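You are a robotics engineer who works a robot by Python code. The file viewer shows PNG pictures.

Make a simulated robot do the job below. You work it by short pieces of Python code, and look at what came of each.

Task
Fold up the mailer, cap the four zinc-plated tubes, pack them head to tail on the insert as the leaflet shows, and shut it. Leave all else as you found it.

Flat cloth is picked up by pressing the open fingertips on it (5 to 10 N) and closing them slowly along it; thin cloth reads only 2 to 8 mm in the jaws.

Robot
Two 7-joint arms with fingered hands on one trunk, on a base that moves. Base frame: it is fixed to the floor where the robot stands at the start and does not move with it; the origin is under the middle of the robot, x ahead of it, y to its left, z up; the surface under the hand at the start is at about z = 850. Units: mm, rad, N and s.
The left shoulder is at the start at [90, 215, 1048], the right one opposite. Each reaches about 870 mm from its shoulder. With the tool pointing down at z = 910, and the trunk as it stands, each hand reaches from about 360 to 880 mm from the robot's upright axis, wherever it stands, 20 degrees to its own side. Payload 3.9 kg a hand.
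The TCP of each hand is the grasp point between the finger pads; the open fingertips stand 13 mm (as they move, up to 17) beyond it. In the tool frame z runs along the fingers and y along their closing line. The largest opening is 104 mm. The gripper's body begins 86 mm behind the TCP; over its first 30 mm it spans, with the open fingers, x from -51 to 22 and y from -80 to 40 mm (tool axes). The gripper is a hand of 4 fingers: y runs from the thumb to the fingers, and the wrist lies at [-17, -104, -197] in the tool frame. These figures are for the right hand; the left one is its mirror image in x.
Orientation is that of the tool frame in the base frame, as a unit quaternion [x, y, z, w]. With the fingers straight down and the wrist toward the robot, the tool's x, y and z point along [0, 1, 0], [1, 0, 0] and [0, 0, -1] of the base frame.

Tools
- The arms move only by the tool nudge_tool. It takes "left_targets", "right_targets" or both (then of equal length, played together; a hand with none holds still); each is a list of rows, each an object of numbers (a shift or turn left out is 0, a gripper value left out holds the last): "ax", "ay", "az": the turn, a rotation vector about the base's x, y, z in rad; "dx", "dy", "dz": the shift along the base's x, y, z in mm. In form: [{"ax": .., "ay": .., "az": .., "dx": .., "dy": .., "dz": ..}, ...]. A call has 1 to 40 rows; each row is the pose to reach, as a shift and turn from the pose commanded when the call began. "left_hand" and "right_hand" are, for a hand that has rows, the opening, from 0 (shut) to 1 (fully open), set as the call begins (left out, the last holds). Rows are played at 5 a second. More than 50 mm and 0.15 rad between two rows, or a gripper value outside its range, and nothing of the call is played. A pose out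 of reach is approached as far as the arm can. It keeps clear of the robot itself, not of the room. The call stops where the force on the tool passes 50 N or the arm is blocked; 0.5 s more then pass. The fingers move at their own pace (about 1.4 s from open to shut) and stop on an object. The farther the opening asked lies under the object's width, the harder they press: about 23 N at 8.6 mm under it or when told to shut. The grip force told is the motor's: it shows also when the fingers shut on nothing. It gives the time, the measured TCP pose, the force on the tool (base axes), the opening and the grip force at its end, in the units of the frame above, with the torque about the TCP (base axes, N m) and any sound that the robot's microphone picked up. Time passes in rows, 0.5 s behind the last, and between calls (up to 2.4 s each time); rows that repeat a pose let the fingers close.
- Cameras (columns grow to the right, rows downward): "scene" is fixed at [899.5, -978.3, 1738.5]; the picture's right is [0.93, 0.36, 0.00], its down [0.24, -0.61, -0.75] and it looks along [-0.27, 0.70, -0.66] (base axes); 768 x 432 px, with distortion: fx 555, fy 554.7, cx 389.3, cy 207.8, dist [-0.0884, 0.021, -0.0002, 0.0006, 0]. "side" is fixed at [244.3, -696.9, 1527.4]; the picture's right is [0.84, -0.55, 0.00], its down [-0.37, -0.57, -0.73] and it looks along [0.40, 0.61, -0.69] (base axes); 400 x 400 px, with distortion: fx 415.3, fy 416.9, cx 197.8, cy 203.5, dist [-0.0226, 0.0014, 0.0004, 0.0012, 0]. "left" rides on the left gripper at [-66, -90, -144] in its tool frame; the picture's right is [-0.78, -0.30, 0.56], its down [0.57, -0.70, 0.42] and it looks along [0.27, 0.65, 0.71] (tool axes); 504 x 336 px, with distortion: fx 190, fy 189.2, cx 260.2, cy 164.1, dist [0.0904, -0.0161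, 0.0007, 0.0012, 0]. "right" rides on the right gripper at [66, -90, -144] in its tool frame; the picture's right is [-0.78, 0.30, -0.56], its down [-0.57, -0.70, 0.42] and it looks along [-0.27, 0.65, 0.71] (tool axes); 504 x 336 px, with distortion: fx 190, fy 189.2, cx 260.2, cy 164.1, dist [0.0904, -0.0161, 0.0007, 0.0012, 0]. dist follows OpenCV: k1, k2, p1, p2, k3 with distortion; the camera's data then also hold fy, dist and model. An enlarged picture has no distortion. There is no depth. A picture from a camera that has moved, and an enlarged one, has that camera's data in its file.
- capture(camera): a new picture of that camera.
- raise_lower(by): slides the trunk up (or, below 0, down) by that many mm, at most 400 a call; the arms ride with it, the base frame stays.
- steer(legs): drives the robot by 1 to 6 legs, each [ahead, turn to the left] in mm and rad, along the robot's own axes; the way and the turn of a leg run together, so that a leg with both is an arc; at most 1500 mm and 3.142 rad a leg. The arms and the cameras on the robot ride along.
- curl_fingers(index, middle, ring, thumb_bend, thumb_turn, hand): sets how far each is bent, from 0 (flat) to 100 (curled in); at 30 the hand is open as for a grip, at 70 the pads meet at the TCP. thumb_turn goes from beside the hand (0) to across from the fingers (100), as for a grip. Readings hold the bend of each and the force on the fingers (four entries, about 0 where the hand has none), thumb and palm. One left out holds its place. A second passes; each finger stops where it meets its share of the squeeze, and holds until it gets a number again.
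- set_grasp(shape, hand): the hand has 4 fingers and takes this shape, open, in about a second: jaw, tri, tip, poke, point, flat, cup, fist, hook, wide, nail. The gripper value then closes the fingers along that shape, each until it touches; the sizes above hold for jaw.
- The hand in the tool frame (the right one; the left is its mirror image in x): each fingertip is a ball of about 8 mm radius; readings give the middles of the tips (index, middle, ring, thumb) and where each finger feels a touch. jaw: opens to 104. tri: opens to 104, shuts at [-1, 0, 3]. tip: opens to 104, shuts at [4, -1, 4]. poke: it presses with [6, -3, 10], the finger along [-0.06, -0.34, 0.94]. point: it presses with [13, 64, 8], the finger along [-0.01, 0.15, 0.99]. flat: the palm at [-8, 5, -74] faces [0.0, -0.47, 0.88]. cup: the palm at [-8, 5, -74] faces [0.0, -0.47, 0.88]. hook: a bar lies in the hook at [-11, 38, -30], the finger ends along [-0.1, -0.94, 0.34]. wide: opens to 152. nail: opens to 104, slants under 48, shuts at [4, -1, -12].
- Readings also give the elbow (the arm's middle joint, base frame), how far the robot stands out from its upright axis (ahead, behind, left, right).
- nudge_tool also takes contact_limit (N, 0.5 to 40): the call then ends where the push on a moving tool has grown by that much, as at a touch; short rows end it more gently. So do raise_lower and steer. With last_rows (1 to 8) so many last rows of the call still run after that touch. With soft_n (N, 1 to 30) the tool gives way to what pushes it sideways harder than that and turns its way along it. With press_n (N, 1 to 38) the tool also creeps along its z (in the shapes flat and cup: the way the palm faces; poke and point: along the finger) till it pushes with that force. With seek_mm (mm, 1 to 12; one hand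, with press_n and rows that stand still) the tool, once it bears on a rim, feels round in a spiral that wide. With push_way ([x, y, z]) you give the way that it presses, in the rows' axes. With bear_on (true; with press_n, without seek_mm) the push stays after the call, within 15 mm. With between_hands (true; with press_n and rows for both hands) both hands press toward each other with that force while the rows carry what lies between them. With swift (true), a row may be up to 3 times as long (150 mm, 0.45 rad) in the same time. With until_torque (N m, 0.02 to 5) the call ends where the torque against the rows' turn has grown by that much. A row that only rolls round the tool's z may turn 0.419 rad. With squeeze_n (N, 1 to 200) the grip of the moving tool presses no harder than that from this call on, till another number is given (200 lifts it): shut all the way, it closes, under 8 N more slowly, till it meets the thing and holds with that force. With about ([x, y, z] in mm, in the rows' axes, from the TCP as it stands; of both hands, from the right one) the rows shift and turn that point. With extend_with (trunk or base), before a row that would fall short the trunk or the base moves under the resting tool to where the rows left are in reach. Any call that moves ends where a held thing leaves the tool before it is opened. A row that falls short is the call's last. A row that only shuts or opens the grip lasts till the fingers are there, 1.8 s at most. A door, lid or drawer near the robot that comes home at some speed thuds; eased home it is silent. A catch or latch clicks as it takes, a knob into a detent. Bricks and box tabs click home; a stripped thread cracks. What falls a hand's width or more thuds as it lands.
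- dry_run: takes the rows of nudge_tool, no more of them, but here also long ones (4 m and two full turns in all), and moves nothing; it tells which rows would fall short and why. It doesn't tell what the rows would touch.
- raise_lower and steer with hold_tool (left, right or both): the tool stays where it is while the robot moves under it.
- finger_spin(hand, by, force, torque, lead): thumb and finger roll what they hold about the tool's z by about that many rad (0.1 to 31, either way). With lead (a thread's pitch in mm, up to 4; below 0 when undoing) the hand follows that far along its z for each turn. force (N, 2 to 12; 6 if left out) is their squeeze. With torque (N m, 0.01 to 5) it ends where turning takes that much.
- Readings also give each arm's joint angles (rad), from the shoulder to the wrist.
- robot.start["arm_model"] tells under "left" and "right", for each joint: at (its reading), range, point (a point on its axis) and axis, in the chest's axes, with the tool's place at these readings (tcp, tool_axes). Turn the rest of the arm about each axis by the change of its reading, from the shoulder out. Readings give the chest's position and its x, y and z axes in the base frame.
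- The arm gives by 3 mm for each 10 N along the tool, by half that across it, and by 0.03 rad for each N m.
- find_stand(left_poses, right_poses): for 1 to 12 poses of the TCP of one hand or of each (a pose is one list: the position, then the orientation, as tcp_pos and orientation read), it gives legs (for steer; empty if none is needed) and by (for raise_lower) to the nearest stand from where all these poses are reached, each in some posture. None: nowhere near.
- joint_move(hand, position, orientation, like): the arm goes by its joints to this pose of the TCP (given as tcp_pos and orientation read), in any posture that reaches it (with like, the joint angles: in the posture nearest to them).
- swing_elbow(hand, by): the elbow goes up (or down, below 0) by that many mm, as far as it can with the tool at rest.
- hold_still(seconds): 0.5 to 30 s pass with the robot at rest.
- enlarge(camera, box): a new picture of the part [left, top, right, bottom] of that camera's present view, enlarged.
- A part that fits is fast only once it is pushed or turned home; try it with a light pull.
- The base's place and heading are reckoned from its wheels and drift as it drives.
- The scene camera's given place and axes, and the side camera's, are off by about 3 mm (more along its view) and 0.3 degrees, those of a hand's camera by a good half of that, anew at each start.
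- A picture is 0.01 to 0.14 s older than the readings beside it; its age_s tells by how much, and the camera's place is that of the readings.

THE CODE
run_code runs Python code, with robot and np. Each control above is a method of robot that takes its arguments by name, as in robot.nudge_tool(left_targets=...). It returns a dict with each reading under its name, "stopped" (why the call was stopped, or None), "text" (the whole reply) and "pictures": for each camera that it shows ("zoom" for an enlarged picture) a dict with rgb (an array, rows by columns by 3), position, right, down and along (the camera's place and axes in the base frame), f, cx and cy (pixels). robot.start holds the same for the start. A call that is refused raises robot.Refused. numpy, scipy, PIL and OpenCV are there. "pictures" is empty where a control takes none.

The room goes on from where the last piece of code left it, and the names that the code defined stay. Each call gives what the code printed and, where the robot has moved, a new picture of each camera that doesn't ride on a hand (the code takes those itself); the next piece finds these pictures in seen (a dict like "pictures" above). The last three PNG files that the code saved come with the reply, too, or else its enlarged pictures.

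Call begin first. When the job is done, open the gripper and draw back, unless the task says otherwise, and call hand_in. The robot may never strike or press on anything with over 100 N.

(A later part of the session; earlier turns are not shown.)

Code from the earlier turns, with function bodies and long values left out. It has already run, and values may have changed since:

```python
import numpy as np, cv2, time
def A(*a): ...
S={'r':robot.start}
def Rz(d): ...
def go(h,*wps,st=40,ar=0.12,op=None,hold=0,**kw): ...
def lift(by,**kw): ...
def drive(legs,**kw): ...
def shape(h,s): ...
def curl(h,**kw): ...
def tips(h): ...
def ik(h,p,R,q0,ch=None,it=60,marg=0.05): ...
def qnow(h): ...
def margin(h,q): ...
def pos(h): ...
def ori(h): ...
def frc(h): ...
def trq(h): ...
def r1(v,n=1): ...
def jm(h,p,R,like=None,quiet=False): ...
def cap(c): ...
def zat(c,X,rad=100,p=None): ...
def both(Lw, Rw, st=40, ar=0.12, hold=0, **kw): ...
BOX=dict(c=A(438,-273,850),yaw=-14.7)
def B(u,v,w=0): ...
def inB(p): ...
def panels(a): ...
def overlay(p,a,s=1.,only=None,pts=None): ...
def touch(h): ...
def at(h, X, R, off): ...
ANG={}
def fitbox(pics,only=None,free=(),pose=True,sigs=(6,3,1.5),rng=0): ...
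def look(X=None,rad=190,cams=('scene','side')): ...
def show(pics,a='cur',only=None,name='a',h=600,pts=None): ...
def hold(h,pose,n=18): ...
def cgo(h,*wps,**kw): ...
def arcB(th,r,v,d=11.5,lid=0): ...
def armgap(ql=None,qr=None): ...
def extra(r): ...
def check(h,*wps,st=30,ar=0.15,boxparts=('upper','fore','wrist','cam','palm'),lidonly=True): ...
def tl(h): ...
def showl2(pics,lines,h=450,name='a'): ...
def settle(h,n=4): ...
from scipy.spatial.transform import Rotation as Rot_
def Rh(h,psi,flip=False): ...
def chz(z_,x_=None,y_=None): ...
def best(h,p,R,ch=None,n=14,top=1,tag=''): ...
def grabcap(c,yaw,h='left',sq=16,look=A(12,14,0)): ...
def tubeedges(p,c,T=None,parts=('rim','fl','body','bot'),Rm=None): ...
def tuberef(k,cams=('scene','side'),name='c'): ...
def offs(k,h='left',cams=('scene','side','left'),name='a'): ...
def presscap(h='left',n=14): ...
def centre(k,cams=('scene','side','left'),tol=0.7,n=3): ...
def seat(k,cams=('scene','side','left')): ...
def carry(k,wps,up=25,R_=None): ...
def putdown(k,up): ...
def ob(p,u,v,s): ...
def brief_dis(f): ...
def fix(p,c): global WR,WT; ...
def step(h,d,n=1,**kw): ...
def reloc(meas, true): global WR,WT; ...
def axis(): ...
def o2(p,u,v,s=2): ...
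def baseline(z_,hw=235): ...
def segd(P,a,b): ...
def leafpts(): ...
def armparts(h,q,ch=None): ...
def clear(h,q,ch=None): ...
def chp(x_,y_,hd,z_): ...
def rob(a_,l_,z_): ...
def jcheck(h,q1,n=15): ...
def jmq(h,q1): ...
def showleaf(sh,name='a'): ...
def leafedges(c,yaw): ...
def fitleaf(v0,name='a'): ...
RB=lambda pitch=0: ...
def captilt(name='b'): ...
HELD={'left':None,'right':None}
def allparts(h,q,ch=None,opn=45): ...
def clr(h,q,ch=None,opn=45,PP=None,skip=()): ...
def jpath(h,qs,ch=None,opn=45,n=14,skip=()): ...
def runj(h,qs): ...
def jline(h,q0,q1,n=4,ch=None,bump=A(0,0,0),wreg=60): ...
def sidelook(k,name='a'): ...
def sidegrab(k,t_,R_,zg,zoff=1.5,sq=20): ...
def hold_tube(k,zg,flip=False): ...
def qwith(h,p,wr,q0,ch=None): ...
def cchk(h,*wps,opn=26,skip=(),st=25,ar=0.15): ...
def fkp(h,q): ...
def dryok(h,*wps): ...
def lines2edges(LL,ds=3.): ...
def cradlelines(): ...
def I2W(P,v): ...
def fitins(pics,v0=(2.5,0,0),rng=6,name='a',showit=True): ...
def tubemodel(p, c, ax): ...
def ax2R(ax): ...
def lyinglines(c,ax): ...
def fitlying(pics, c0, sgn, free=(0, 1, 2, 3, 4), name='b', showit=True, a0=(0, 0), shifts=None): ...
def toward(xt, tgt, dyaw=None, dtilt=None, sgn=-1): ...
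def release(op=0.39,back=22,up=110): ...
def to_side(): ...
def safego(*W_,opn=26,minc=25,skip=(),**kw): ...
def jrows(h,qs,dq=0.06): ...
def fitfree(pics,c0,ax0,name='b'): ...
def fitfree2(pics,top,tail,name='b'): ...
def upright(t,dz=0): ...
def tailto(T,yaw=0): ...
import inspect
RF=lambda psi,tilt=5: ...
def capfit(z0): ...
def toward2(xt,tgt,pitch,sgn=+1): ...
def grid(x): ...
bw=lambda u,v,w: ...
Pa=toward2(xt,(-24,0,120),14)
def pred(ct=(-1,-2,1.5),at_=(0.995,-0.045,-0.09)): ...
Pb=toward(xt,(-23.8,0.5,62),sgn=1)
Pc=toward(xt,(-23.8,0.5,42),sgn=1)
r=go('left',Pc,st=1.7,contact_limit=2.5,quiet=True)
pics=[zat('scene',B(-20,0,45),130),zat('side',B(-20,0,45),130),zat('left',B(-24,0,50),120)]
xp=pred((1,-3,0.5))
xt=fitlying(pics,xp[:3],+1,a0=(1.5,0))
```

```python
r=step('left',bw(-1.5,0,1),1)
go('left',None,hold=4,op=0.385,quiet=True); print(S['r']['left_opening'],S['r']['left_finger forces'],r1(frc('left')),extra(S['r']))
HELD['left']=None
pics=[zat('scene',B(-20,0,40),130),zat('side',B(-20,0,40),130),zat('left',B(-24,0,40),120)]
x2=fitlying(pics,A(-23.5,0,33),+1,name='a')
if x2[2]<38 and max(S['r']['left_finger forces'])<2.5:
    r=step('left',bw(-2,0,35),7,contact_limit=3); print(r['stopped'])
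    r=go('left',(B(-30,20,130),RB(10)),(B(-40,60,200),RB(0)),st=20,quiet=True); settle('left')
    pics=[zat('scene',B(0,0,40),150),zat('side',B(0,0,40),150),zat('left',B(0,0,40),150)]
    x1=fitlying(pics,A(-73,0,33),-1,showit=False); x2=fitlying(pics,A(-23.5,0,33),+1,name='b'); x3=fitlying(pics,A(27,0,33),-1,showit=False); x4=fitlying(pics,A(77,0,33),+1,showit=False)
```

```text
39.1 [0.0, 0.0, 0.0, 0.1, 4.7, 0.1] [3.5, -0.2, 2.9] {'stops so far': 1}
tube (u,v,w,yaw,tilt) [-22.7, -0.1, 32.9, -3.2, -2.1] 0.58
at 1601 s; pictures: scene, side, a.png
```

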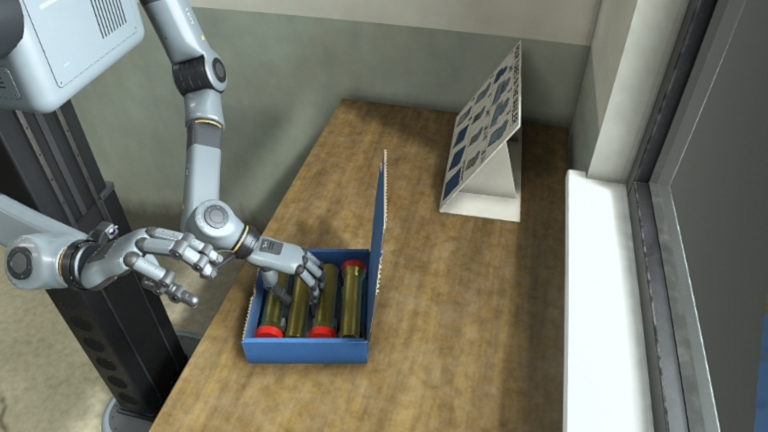

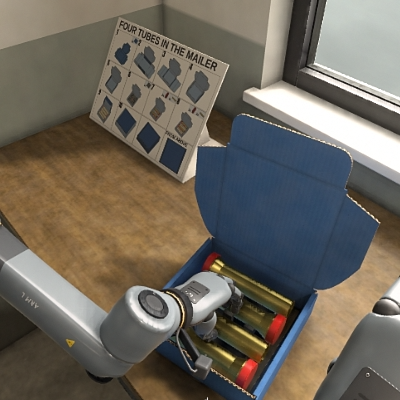

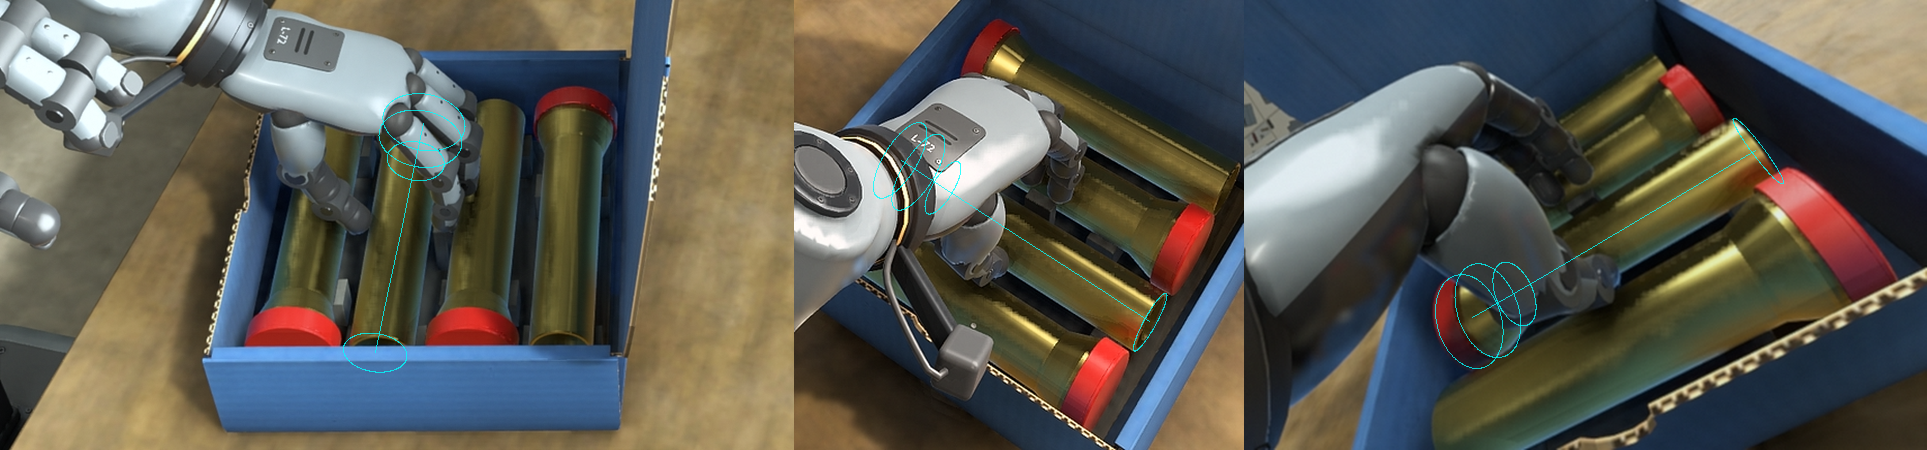

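```python
r=step('left',bw(0,0,10),4); print(r1(frc('left')),S['r']['left_finger forces'])
r=step('left',bw(-2,0,28),6,contact_limit=3); print(r['stopped'])
r=go('left',(B(-30,20,130),RB(10)),(B(-40,90,210),RB(0)),st=20,quiet=True); settle('left')
pics=[zat('scene',B(0,0,40),150),zat('side',B(0,0,40),150),zat('left',B(0,0,40),150)]
x1=fitlying(pics,A(-73,0,33),-1,showit=False); x2=fitlying(pics,A(-23.5,0,33),+1,name='b'); x3=fitlying(pics,A(27,0,33),-1,showit=False); x4=fitlying(pics,A(77,0,33),+1,showit=False)
```

```text
[1.3, -0.0, 0.0] [0.0, 0.0, 0.1, 0.1, 0.4, 0.1]
None
tube (u,v,w,yaw,tilt) [-72.6, 1.1, 33.7, -0.6, 0.1] 0.72
tube (u,v,w,yaw,tilt) [-22.6, 1.2, 33.4, -0.9, 0.1] 0.75
tube (u,v,w,yaw,tilt) [27.5, -1.0, 34.1, -0.7, -0.3] 0.73
tube (u,v,w,yaw,tilt) [77.7, 2.8, 31.4, -0.7, 0.9] 0.76
at 1607 s; pictures: scene, side, b.png
```

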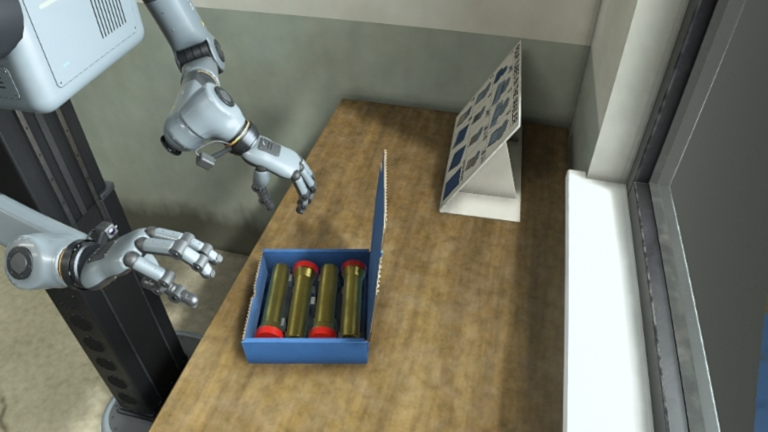

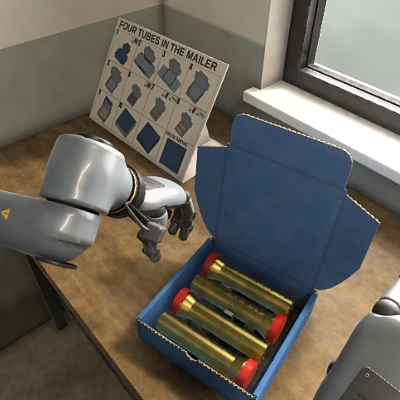

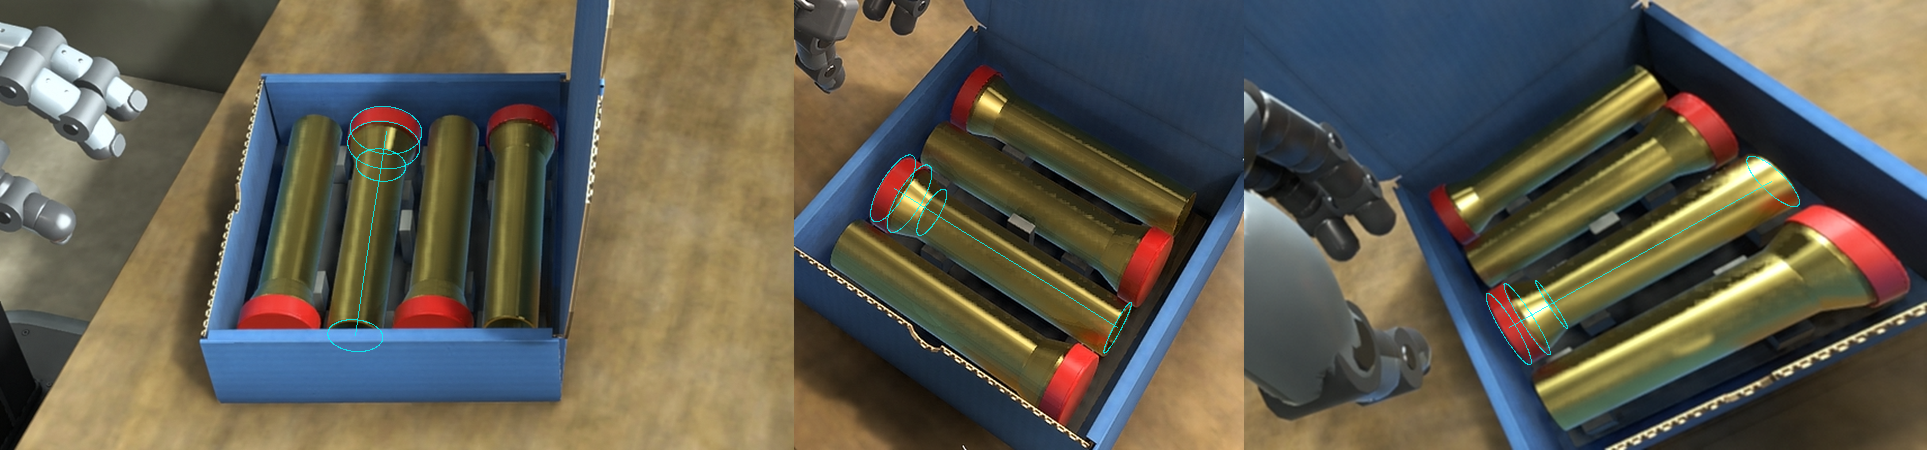

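```python
from PIL import Image
z1=robot.enlarge(camera='side',box=[85,85,175,175])['pictures']['zoom']['rgb']
z2=robot.enlarge(camera='side',box=[135,105,215,185])['pictures']['zoom']['rgb']
Image.fromarray(np.hstack([z1,z2])).resize((1600,800),Image.LANCZOS).save('c.png')
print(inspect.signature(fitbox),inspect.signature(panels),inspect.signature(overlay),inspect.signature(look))
print({k:(r1(v) if not isinstance(v,(dict,)) else v) for k,v in panels(BOX,ANG).items() if k in ('lid','DR','DL','T','B','F')} if 0 else '')
try:
    PN=panels(); print(type(PN))
    for k in ('B','lid','DR','DL','T','F','IR'): print(k,[r1(inB(p)) for p in PN[k]])
except Exception as e: print(e)
```

```text
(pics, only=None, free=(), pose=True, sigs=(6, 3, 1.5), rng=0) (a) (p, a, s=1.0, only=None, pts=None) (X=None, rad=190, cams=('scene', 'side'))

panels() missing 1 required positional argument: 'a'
at 1607 s; pictures: c.png
```

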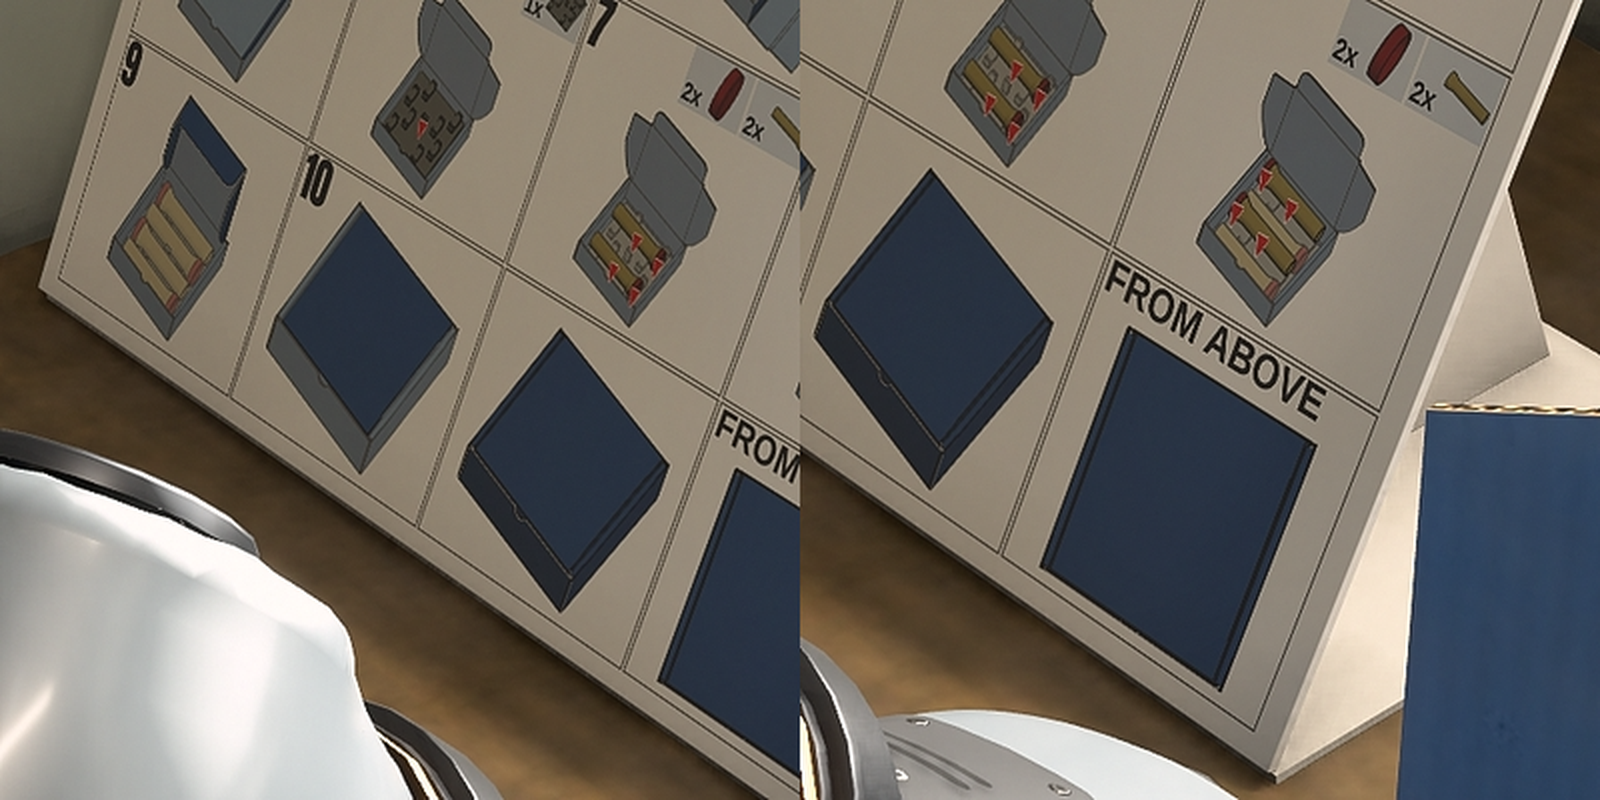

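```python
PN=panels(ANG); print(type(PN), list(PN.keys()))
for k in ('B','lid','DR','DL','T','F','IR'):
    v=PN[k]; print(k,type(v), np.round(v,1).tolist() if isinstance(v,np.ndarray) else v)
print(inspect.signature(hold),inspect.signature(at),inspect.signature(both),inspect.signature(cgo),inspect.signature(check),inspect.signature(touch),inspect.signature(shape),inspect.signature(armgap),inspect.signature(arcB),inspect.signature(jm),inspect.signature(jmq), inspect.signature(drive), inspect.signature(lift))
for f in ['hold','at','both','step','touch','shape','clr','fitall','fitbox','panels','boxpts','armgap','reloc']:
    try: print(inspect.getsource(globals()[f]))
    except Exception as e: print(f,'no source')
```

```text
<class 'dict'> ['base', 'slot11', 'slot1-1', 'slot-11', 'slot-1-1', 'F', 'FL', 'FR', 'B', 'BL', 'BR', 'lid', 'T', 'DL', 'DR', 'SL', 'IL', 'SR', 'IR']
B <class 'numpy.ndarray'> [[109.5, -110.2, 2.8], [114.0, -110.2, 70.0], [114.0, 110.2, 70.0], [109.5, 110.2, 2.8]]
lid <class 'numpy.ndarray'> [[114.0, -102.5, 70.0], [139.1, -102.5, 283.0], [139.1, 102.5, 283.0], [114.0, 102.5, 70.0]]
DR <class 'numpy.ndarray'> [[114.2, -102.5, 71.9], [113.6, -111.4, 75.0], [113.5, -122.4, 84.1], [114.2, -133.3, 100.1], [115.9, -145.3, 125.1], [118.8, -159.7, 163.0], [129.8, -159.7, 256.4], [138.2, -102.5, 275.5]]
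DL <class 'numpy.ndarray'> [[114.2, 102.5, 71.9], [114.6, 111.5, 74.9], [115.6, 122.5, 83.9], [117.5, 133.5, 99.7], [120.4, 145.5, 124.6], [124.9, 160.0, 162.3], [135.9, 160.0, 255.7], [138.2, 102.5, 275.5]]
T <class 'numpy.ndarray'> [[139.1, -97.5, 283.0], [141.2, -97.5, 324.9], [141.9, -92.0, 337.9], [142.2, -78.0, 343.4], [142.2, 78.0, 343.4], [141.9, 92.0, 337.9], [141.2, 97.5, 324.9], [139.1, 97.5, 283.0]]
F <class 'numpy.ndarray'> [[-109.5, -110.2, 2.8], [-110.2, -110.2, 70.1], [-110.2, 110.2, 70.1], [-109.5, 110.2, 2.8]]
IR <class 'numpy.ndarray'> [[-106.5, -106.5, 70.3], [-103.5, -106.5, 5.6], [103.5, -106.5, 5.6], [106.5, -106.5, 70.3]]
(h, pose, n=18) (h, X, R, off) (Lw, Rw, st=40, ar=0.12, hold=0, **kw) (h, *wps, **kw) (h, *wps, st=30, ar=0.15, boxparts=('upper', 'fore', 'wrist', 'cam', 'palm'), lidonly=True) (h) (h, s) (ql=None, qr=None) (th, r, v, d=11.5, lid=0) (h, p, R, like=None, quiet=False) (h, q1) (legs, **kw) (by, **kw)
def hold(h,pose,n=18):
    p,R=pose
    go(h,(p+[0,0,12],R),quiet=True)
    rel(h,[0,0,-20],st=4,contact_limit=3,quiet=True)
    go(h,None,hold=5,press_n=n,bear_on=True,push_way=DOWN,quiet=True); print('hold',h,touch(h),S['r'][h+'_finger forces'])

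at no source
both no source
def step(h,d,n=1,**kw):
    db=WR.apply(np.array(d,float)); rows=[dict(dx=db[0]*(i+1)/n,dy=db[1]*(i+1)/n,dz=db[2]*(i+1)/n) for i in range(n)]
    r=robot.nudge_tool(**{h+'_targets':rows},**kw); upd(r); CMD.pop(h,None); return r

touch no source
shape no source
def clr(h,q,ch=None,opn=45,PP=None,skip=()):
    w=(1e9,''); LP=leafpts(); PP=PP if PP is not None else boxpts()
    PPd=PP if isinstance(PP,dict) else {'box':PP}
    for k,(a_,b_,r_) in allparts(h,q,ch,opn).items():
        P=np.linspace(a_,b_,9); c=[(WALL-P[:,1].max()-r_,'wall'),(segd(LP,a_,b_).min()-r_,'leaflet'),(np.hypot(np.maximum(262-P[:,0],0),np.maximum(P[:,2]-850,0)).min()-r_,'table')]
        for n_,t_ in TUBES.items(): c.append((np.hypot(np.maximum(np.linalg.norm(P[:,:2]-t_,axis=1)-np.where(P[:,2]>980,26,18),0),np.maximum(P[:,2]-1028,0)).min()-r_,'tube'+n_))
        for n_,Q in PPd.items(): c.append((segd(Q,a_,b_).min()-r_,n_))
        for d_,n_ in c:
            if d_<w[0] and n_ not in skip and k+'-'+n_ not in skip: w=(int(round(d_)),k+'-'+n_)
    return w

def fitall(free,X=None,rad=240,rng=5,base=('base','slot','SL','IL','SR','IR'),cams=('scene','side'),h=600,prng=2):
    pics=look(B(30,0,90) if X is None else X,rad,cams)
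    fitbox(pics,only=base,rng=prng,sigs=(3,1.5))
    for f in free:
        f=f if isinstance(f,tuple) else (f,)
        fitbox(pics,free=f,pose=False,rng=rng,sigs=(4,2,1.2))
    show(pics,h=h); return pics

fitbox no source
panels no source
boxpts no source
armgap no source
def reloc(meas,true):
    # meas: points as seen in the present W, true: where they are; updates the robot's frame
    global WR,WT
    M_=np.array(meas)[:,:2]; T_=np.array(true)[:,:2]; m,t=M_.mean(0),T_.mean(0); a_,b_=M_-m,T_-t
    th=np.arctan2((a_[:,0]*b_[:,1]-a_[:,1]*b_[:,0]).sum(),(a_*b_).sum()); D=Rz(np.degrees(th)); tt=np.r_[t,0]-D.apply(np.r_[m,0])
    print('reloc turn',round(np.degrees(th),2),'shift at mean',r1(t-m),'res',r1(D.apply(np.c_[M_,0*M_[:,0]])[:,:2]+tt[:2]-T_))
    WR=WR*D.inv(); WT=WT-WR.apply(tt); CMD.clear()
at 1607 s; pictures: none, as the robot has not moved
```

```python
pics=look(B(110,0,200),200)
for f in (('lid',),('DR',),('T',),('DL',),('lid','B')): fitbox(pics,free=f,pose=False,rng=3,sigs=(3,1.5,1.0))
show(pics,h=600); print(ANG)
def LF_(ang=None):
    PN=panels(ANG if ang is None else ang); H=PN['lid'][0].copy(); H[1]=0; e=(PN['lid'][1]-PN['lid'][0]); e/=np.linalg.norm(e); return H,e,A(-e[2],0,e[0])
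def Lc(a,v,n,fr=None):
    H,e,nn=fr or LF_(); return H+a*e+A(0,v,0)+n*nn
def LW(a,v,n,fr=None): return B(*Lc(a,v,n,fr))
print(LF_())
def flapP(phi,side,a=165,d=45,off=9.4,fr=None):
    c,s=np.cos(np.radians(phi)),np.sin(np.radians(phi)); return LW(a,side*(102.5+d*c+off*s),d*s-off*c,fr)
def Rpt(h,yaw,tilt):
    sd=1 if h=='right' else -1; psi=BOX['yaw']+sd*(90+yaw)
    return Rot_.from_rotvec(Rz(psi).apply([0,1,0])*np.radians(tilt))*Rh(h,psi)
TIPP={'right':A(13,63,0),'left':A(-13,63,0)}
print(r1(qnow('right'),2),r1(pos('right')))
for h,side in (('right',-1),('left',1)):
  for yaw,tilt in ((10,30),(0,30),(0,45),(-15,45)):
    R_=Rpt(h,yaw,tilt); out=[]
    for phi in (-20,60,120):
        p=flapP(phi,side)-R_.apply(TIPP[h]); q,ok=ik(h,p,R_,qnow(h)); out.append((ok,round(margin(h,q).min(),2),r1(q,1)))
    print(h,yaw,tilt,out[0],out[2],'wrist',r1(flapP(-20,side)+R_.apply(A(side*17,-104,-197)-TIPP[h])))
```

```text
box [453.7, -461.4] 14.32 {'lid': -2.7} score 0.845
box [453.7, -461.4] 14.32 {'DR': 6.8} score 0.845
box [453.7, -461.4] 14.32 {'T': 2.8} score 0.847
box [453.7, -461.4] 14.32 {'DL': -2.9} score 0.848
box [453.7, -461.4] 14.32 {'lid': -4.6, 'B': 87.7} score 0.859
{'F': 89.37001089731663, 'B': 87.72433535419731, 'lid': -4.567117163340156, 'DR': 6.794653902079354, 'BR': 90, 'FR': 90, 'SR': 90, 'IR': 180, 'FL': 90, 'BL': 90, 'SL': 90, 'IL': 180, 'T': 2.824169256483425, 'DL': -2.870974201790756}
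(array([112.2,   0. ,  70. ]), array([0.1, 0. , 1. ]), array([-1. ,  0. ,  0.1]))
[-0.76, 0.03, -0.02, 2.18, -0.63, 0.32, 0.72] [419.9, -702.9, 1204.1]
right 10 30 (True, np.float64(0.76), [0.9, 0.8, -1.7, 0.8, 0.3, 1.0, 2.1]) (True, np.float64(0.98), [0.8, 1.1, -1.6, 1.4, 0.2, 0.7, 2.0]) wrist [564.0, -797.9, 1153.5]
right 0 30 (True, np.float64(0.86), [0.9, 1.0, -1.7, 1.2, 0.4, 0.7, 1.9]) (True, np.float64(0.91), [0.7, 1.2, -1.5, 1.6, 0.4, 0.5, 1.8]) wrist [523.8, -781.2, 1153.5]
right 0 45 (True, np.float64(0.4), [1.3, 1.1, -2.2, 1.5, 0.9, 0.5, 1.5]) (True, np.float64(0.65), [1.0, 1.3, -1.8, 1.9, 1.0, 0.2, 1.2]) wrist [517.6, -756.9, 1199.1]
right -15 45 (True, np.float64(0.79), [0.5, 1.1, -1.1, 1.7, 1.0, -0.2, 1.1]) (True, np.float64(0.53), [0.1, 1.0, -0.8, 2.0, 0.6, -0.3, 1.3]) wrist [470.8, -718.5, 1199.1]
left 10 30 (True, np.float64(0.68), [0.2, 1.0, -0.9, 1.8, 0.8, -0.0, 1.3]) (True, np.float64(0.55), [-0.1, 0.8, -0.8, 2.0, 0.3, -0.2, 1.4]) wrist [389.2, -113.2, 1153.5]
left 0 30 (True, np.float64(0.67), [-0.1, 0.7, -0.7, 1.8, 0.3, -0.2, 1.5]) (True, np.float64(0.57), [-0.2, 0.6, -0.7, 1.9, -0.1, -0.3, 1.7]) wrist [362.0, -147.1, 1153.5]
left 0 45 (True, np.float64(0.56), [-0.0, 0.7, -0.6, 2.0, 0.2, -0.5, 1.4]) (True, np.float64(0.46), [-0.1, 0.6, -0.7, 2.1, -0.1, -0.6, 1.6]) wrist [368.2, -171.4, 1199.1]
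left -15 45 (True, np.float64(0.59), [-0.1, 0.5, -0.6, 1.9, -0.3, -0.7, 1.8]) (True, np.float64(0.52), [-0.2, 0.4, -0.8, 2.0, -0.5, -0.8, 1.9]) wrist [345.5, -227.5, 1199.1]
at 1607 s; pictures: a.png
```

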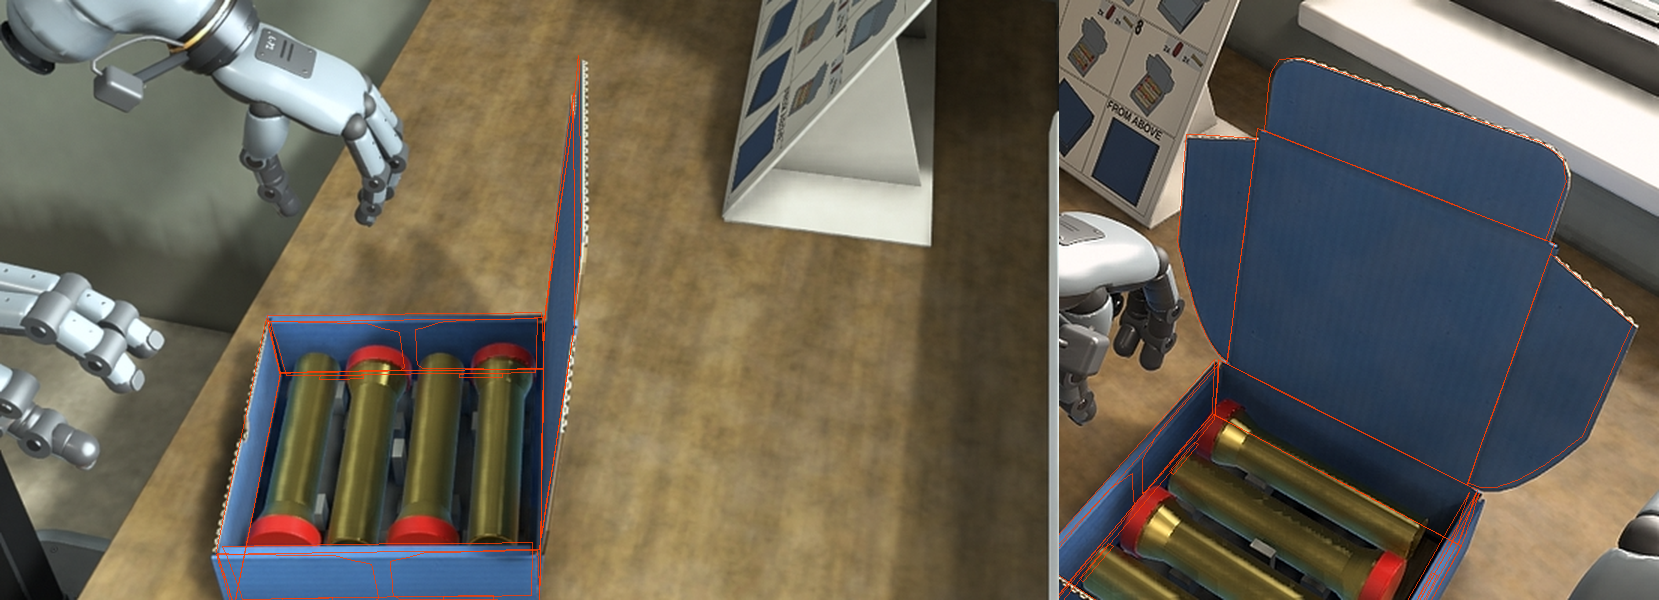

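```python
ANG['B']=86.7; ANG['lid']=-4.1; ANG['DR']=4; print(LF_())
Rp=RB(3)
WL=[(B(-10,60,300),RB(8)),(B(70,40,375),RB(12)),(LW(305,35,0),RB(8))]
a_,w_=cchk('left',*WL,opn=45); b_=dryok('left',*WL,(LW(222,35,0),Rp)); cchk('left',*WL,(LW(222,35,0),Rp),opn=45)
if a_ and b_ and w_>10:
    r=go('left',*WL,st=30,op=0.45,quiet=True); settle('left'); print(r['stopped'],r1(qnow('left'),2))
    X=LW(260,35,0); PN=panels(ANG)
    showl2([zat('scene',X,120),zat('side',X,120),zat('left',X,120)],[np.array([B(*p) for p in np.vstack([PN[k],PN[k][:1]])]) for k in ('lid','T','DL','DR')],name='a')
```

```text
(array([113.4,   0. ,  70. ]), array([0.1, 0. , 1. ]), array([-1. ,  0. ,  0.1]))
cchk ok (26, 'f0-T') jm 0.22 q [0.6, 0.2, -0.7, 1.7, -0.2, -1.7, 1.1]
every row is in reach
cchk ok (-10, 'palm-T') jm 0.22 q [0.5, 0.2, -0.8, 1.6, -0.1, -1.5, 1.1]
None [0.66, 0.2, -0.76, 1.7, -0.11, -1.67, 1.12]
at 1611 s; pictures: scene, side, a.png
```

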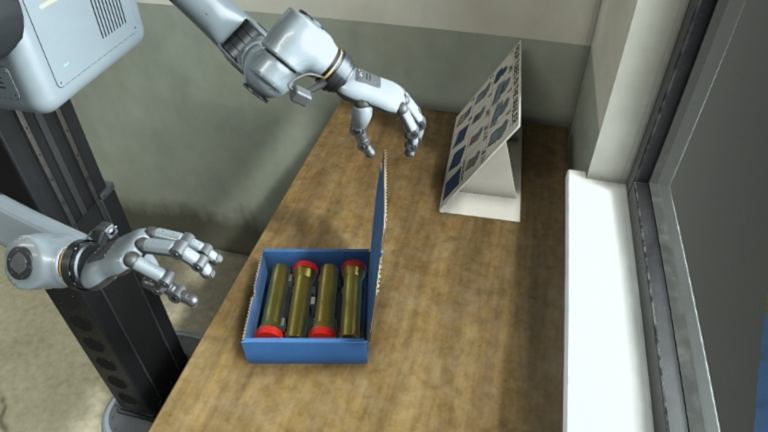

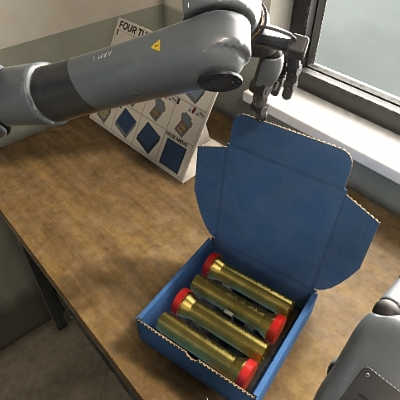

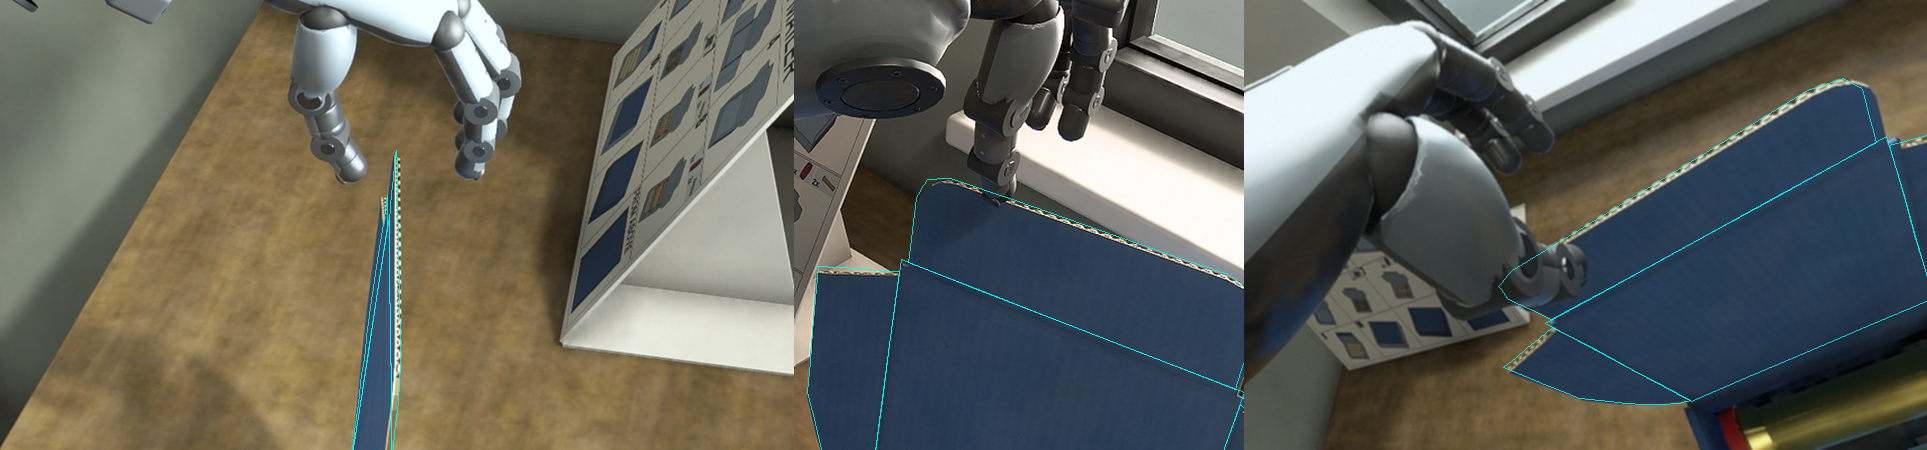

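```python
Rp=RB(0)
r=go('left',(LW(275,35,0),RB(2)),st=10,quiet=True)
r=go('left',(LW(224,35,0),Rp),st=5,contact_limit=2.5,quiet=True); print(r['stopped'],r1(frc('left'))); settle('left')
go('left',None,hold=7,op=0.0,squeeze_n=14,quiet=True)
print(S['r']['left_opening'],S['r']['left_finger forces'],r1(frc('left')),r1(trq('left'),3),r1(inB(pos('left'))))
# right hand: shape and path check
shape('right','point'); print(r1(tl('right')))
Rr=Rpt('right',0,35)
def rp(X,R=None,h='right'):
    R=Rr if R is None else R; return (X-R.apply(TIPP[h]),R)
Pr0=rp(LW(185,-215,-35)); Pr1=rp(flapP(-25,-1))
print(r1(Pr0[0]),r1(pos('right')))
cchk('right',Pr0,Pr1); print(dryok('right',Pr0,Pr1))
X=pos('left'); showl2([zat('scene',X,120),zat('side',X,120),cap('right')],[],name='a')
```

```text
None [0.4, 0.6, 0.4]
0.0 [9.4, 1.5, 2.9, 0.0, 14.1, 0.0] [-0.4, -0.9, 0.7] [-0.036, 0.034, -0.03] [142.3, 34.0, 290.3]
point [[13.3, 65.2, -1.1], [-10.2, -8.2, -50.7], [-29.8, -11.4, -55.0], [20.8, 33.2, -26.7]] [28.0, 97.0, 96.0, 93.0, 83.0]
[[13.3, 65.2, -1.1], [-10.2, -8.2, -50.7], [-29.8, -11.4, -55.0], [20.8, 33.2, -26.7]]
[614.2, -650.0, 1088.3] [420.1, -702.9, 1204.1]
cchk ok (-9, 'f0-DR') jm 0.36 q [0.8, 1.0, -1.5, 1.1, 0.1, 0.6, 2.1]
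every row is in reach
True
at 1621 s; pictures: scene, side, a.png
```

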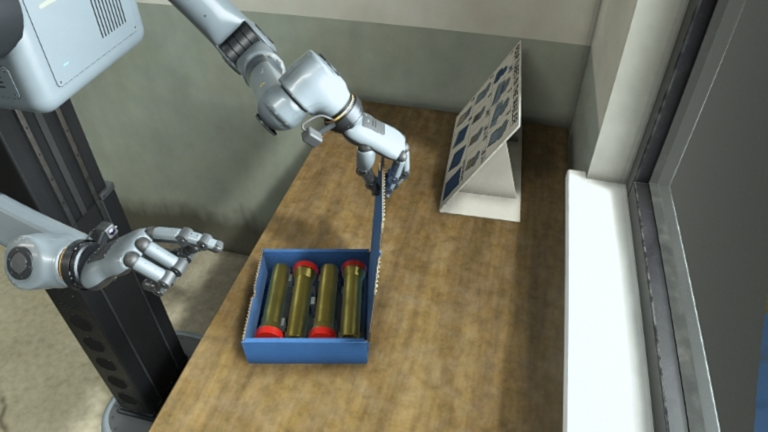

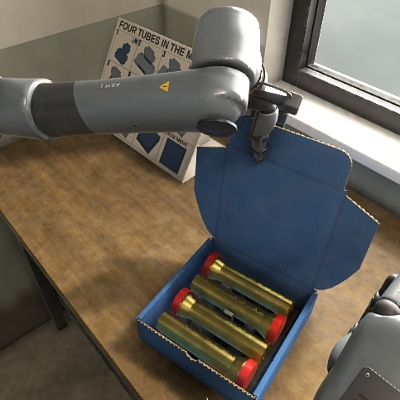

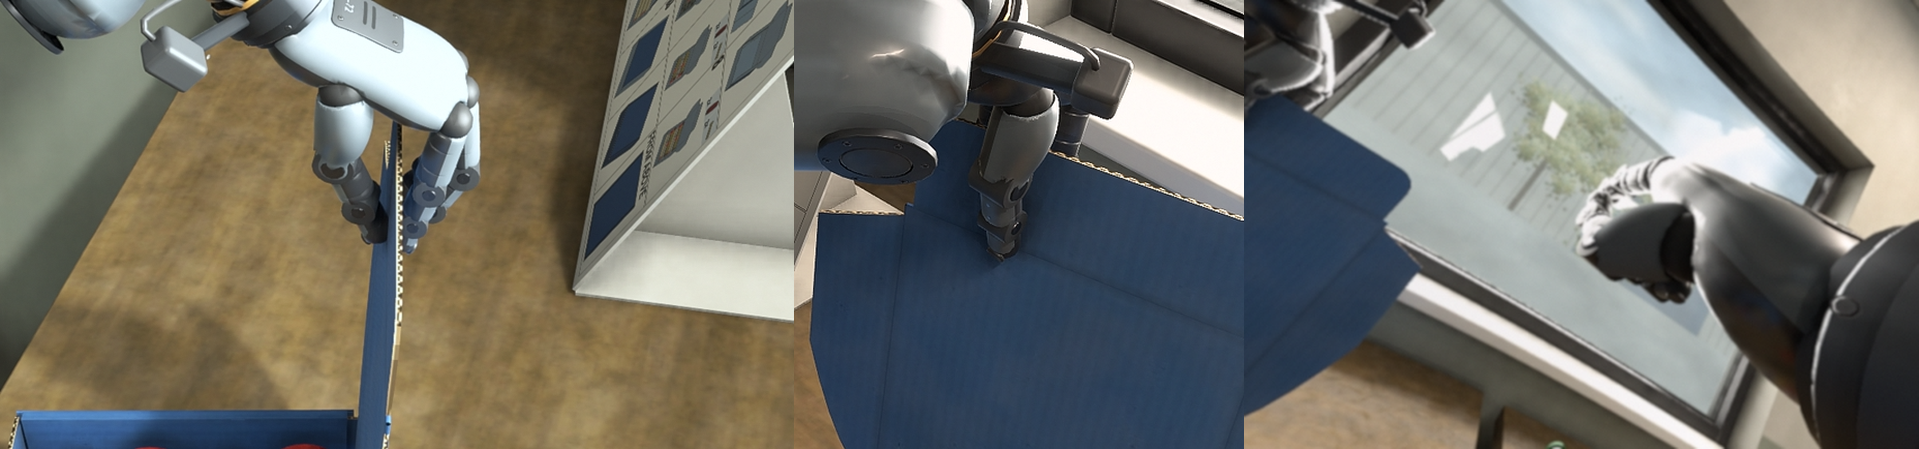

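```python
curl('right',thumb_bend=30,thumb_turn=100)
TIPP['right']=tl('right')[0].copy()
Pr0=rp(LW(185,-215,-35)); Pr1=rp(flapP(-18,-1))
Pm=(A(520,-720,1160),Rot_.from_rotvec(0.55*(Rr*ori('right').inv()).as_rotvec())*ori('right'))
cchk('right',Pm,Pr0,opn=104); ok=dryok('right',Pm,Pr0,Pr1)
if ok:
    r=go('right',Pm,Pr0,st=30,ar=0.12,quiet=True); print(r['stopped'],r1(qnow('right'),2))
    r=go('right',Pr1,st=6,contact_limit=2,quiet=True); print(r['stopped']); settle('right')
X=flapP(0,-1); showl2([zat('scene',X,120),zat('side',X,120),zat('right',X,120)],[np.array([flapP(p,-1) for p in range(-20,125,10)])],name='a')
print(r1(frc('left')),r1(frc('right')))
```

```text
[[13.3, 62.7, 0.2], [-11.2, -7.2, -55.8], [-29.2, -10.9, -61.0], [4.1, -29.7, 6.5]] [29.0, 100.0, 100.0, 37.0, 98.0] [0.1, 0.1, 0.0, 0.0, 0.0, 0.1]
cchk ok (79, 'f0-DR') jm 0.36 q [0.8, 0.9, -1.4, 0.8, 0.0, 0.9, 2.2]
every row is in reach
None [0.79, 0.96, -1.44, 0.88, 0.04, 0.88, 2.2]
None
[1.0, 0.2, 1.1] [-0.6, 0.1, -0.5]
at 1630 s; pictures: scene, side, a.png
```

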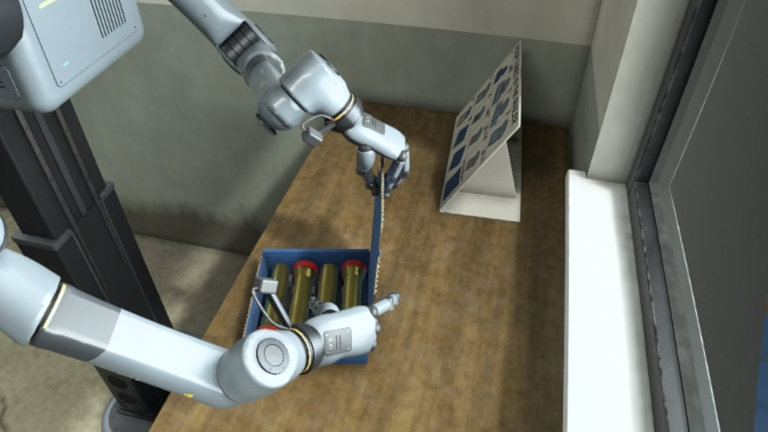

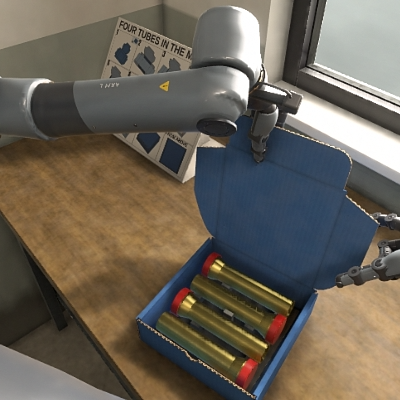

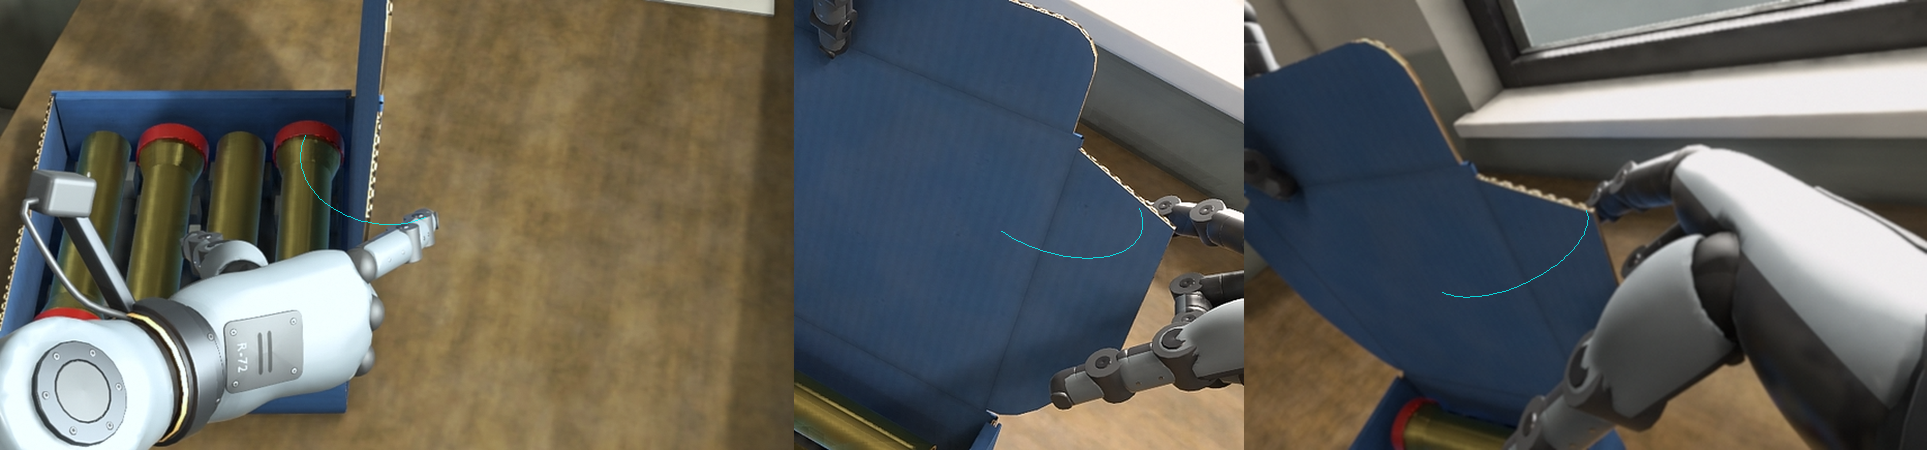

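```python
def fB(h): return r1(Rz(-BOX['yaw']).apply(frc(h)))
def sweep(h,side,R,phis,**kw):
    W_=[rp(flapP(p,side,**kw),R,h) for p in phis]
    r=go(h,*W_,st=6,quiet=True); o='left' if h=='right' else 'right'
    print(phis[-1],r['stopped'],'F',fB(h),S['r'][h+'_finger forces'][:5],'other',fB(o)); return r
for ph in ([-10,0,10,20],[30,40,50],[60,70,80],[90,97,105]):
    r=sweep('right',-1,Rr,ph)
    if r['stopped']: break
settle('right')
ANG['DR']=105
X=LW(150,-90,25); pics=[zat('scene',X,130),zat('side',X,130),zat('right',X,130)]
fitbox(pics[1:],free=('DR',),pose=False,rng=10,sigs=(3,1.5)); show(pics,h=500)
```

```text
20 None F [2.1, -1.0, -0.3] [1.7, 0.1, 0.0, 0.0, 0.0] other [-1.8, 0.3, 1.1]
50 None F [5.0, -2.9, -2.0] [4.8, 0.0, 0.1, 0.0, 0.0] other [-2.7, 0.7, 1.0]
80 None F [2.3, -3.5, -1.8] [4.4, 0.0, 0.0, 0.0, 0.1] other [-1.3, 0.8, 1.0]
105 None F [1.9, -4.6, 0.1] [4.2, 0.1, 0.1, 0.1, 0.0] other [-1.6, 1.9, 0.5]
box [453.7, -461.4] 14.32 {'DR': 104.6} score 0.298
at 1638 s; pictures: scene, side
```

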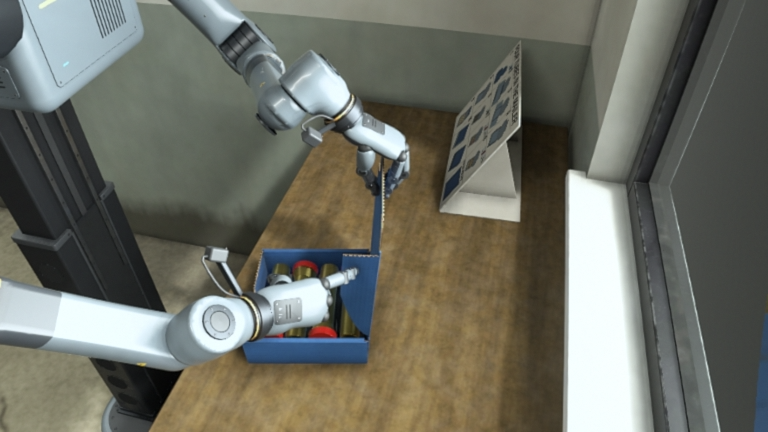

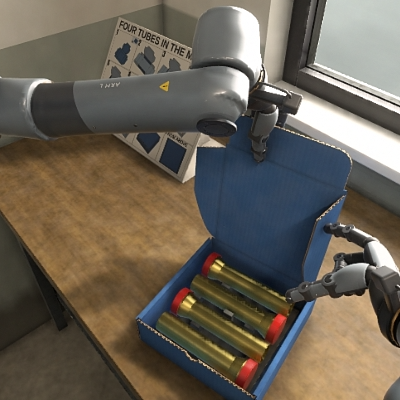

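```python
r=sweep('right',-1,Rr,[95,85,75,65,55]); settle('right')
def flapfit(k,a0,cams=('scene','side'),rng=15,X=None,extra_=()):
    ANG[k]=a0; X=LW(150,(-90 if k=='DR' else 90),25) if X is None else X
    pics=[zat(c,X,130) for c in cams]
    fitbox(pics,only=(k,),free=(k,),pose=False,rng=rng,sigs=(3,1.5,1))
    PN=panels(ANG); showl2(pics,[np.array([B(*p) for p in np.vstack([PN[k_],PN[k_][:1]])]) for k_ in (k,'lid')+tuple(extra_)],h=480,name='a'); return pics
pics=flapfit('DR',72,('scene','side','right'))
```

```text
55 None F [0.2, -1.0, -0.7] [0.0, 0.0, 0.0, 0.1, 0.0] other [0.2, -0.2, 1.3]
box [453.7, -461.4] 14.32 {'DR': 74.9} score 1.475
at 1641 s; pictures: scene, side
```

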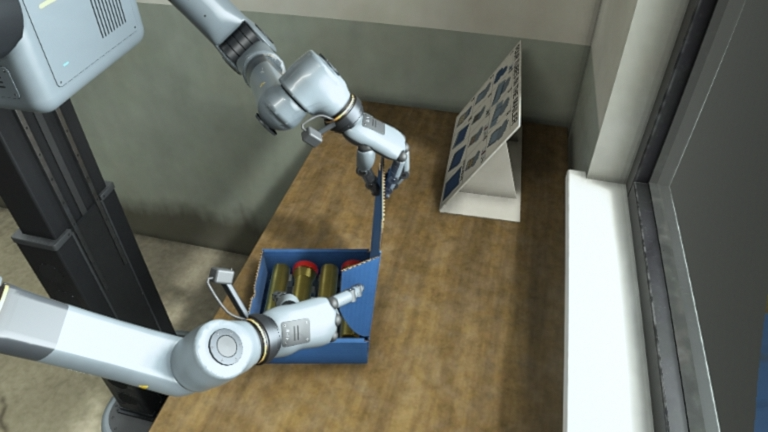

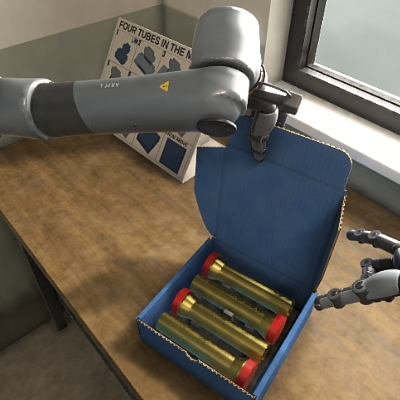

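```python
r=step('right',bw(-5,-60,25),5)
go('left',None,hold=4,op=0.45,quiet=True)
r=go('left',(LW(305,35,0),RB(8)),st=15,quiet=True)
Rl=Rpt('left',0,35)
WL=[(B(80,110,385),RB(12)),(B(60,230,340),Rot_.from_rotvec(0.6*(Rl*RB(12).inv()).as_rotvec())*RB(12)),rp(LW(200,235,10),Rl,'left')]
a_,w_=cchk('left',*WL,opn=60); b_=dryok('left',*WL)
if a_ and b_ and w_>15:
    r=go('left',*WL,st=30,quiet=True); print(r['stopped'],r1(qnow('left'),2))
    shape('left','point'); curl('left',thumb_bend=30,thumb_turn=100); TIPP['left']=tl('left')[0].copy()
shape('right','jaw')
WRr=[(B(50,-230,340),Rot_.from_rotvec(0.5*(Rr*RB(12).inv()).as_rotvec())*RB(12)),(B(80,-110,390),RB(12)),(LW(305,-35,0),RB(8))]
a_,w_=cchk('right',*WRr,opn=50); b_=dryok('right',*WRr,(LW(224,-35,0),RB(0)))
```

```text
cchk ok (38, 'f0-T') jm 0.08 q [-0.4, 0.8, -0.3, 2.2, 0.9, -0.4, 0.9]
every row is in reach
None [-0.36, 0.76, -0.26, 2.15, 0.86, -0.45, 0.87]
point [[-12.5, 66.8, -1.8], [10.6, -7.1, -53.8], [29.7, -9.8, -57.9], [-20.3, 32.4, -26.9]] [26.0, 98.0, 98.0, 95.0, 84.0]
[[-13.9, 62.9, -1.0], [11.7, -7.0, -55.4], [29.8, -10.1, -61.0], [-5.6, -22.6, 5.2]] [29.0, 100.0, 100.0, 36.0, 97.0] [0.0, 0.0, 0.0, 0.0, 0.1, 0.1]
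jaw [[11.3, 56.8, 2.7], [-11.3, 55.5, 4.5], [-34.4, 52.1, 1.9], [0.3, -60.2, 0.6]] [31.0, 33.0, 35.0, 31.0, 98.0]
cchk ok (35, 'thumb-T') jm 0.05 q [2.0, 0.8, -2.4, 1.9, 0.5, -0.5, 2.1]
every row is in reach
at 1653 s; pictures: scene, side
```

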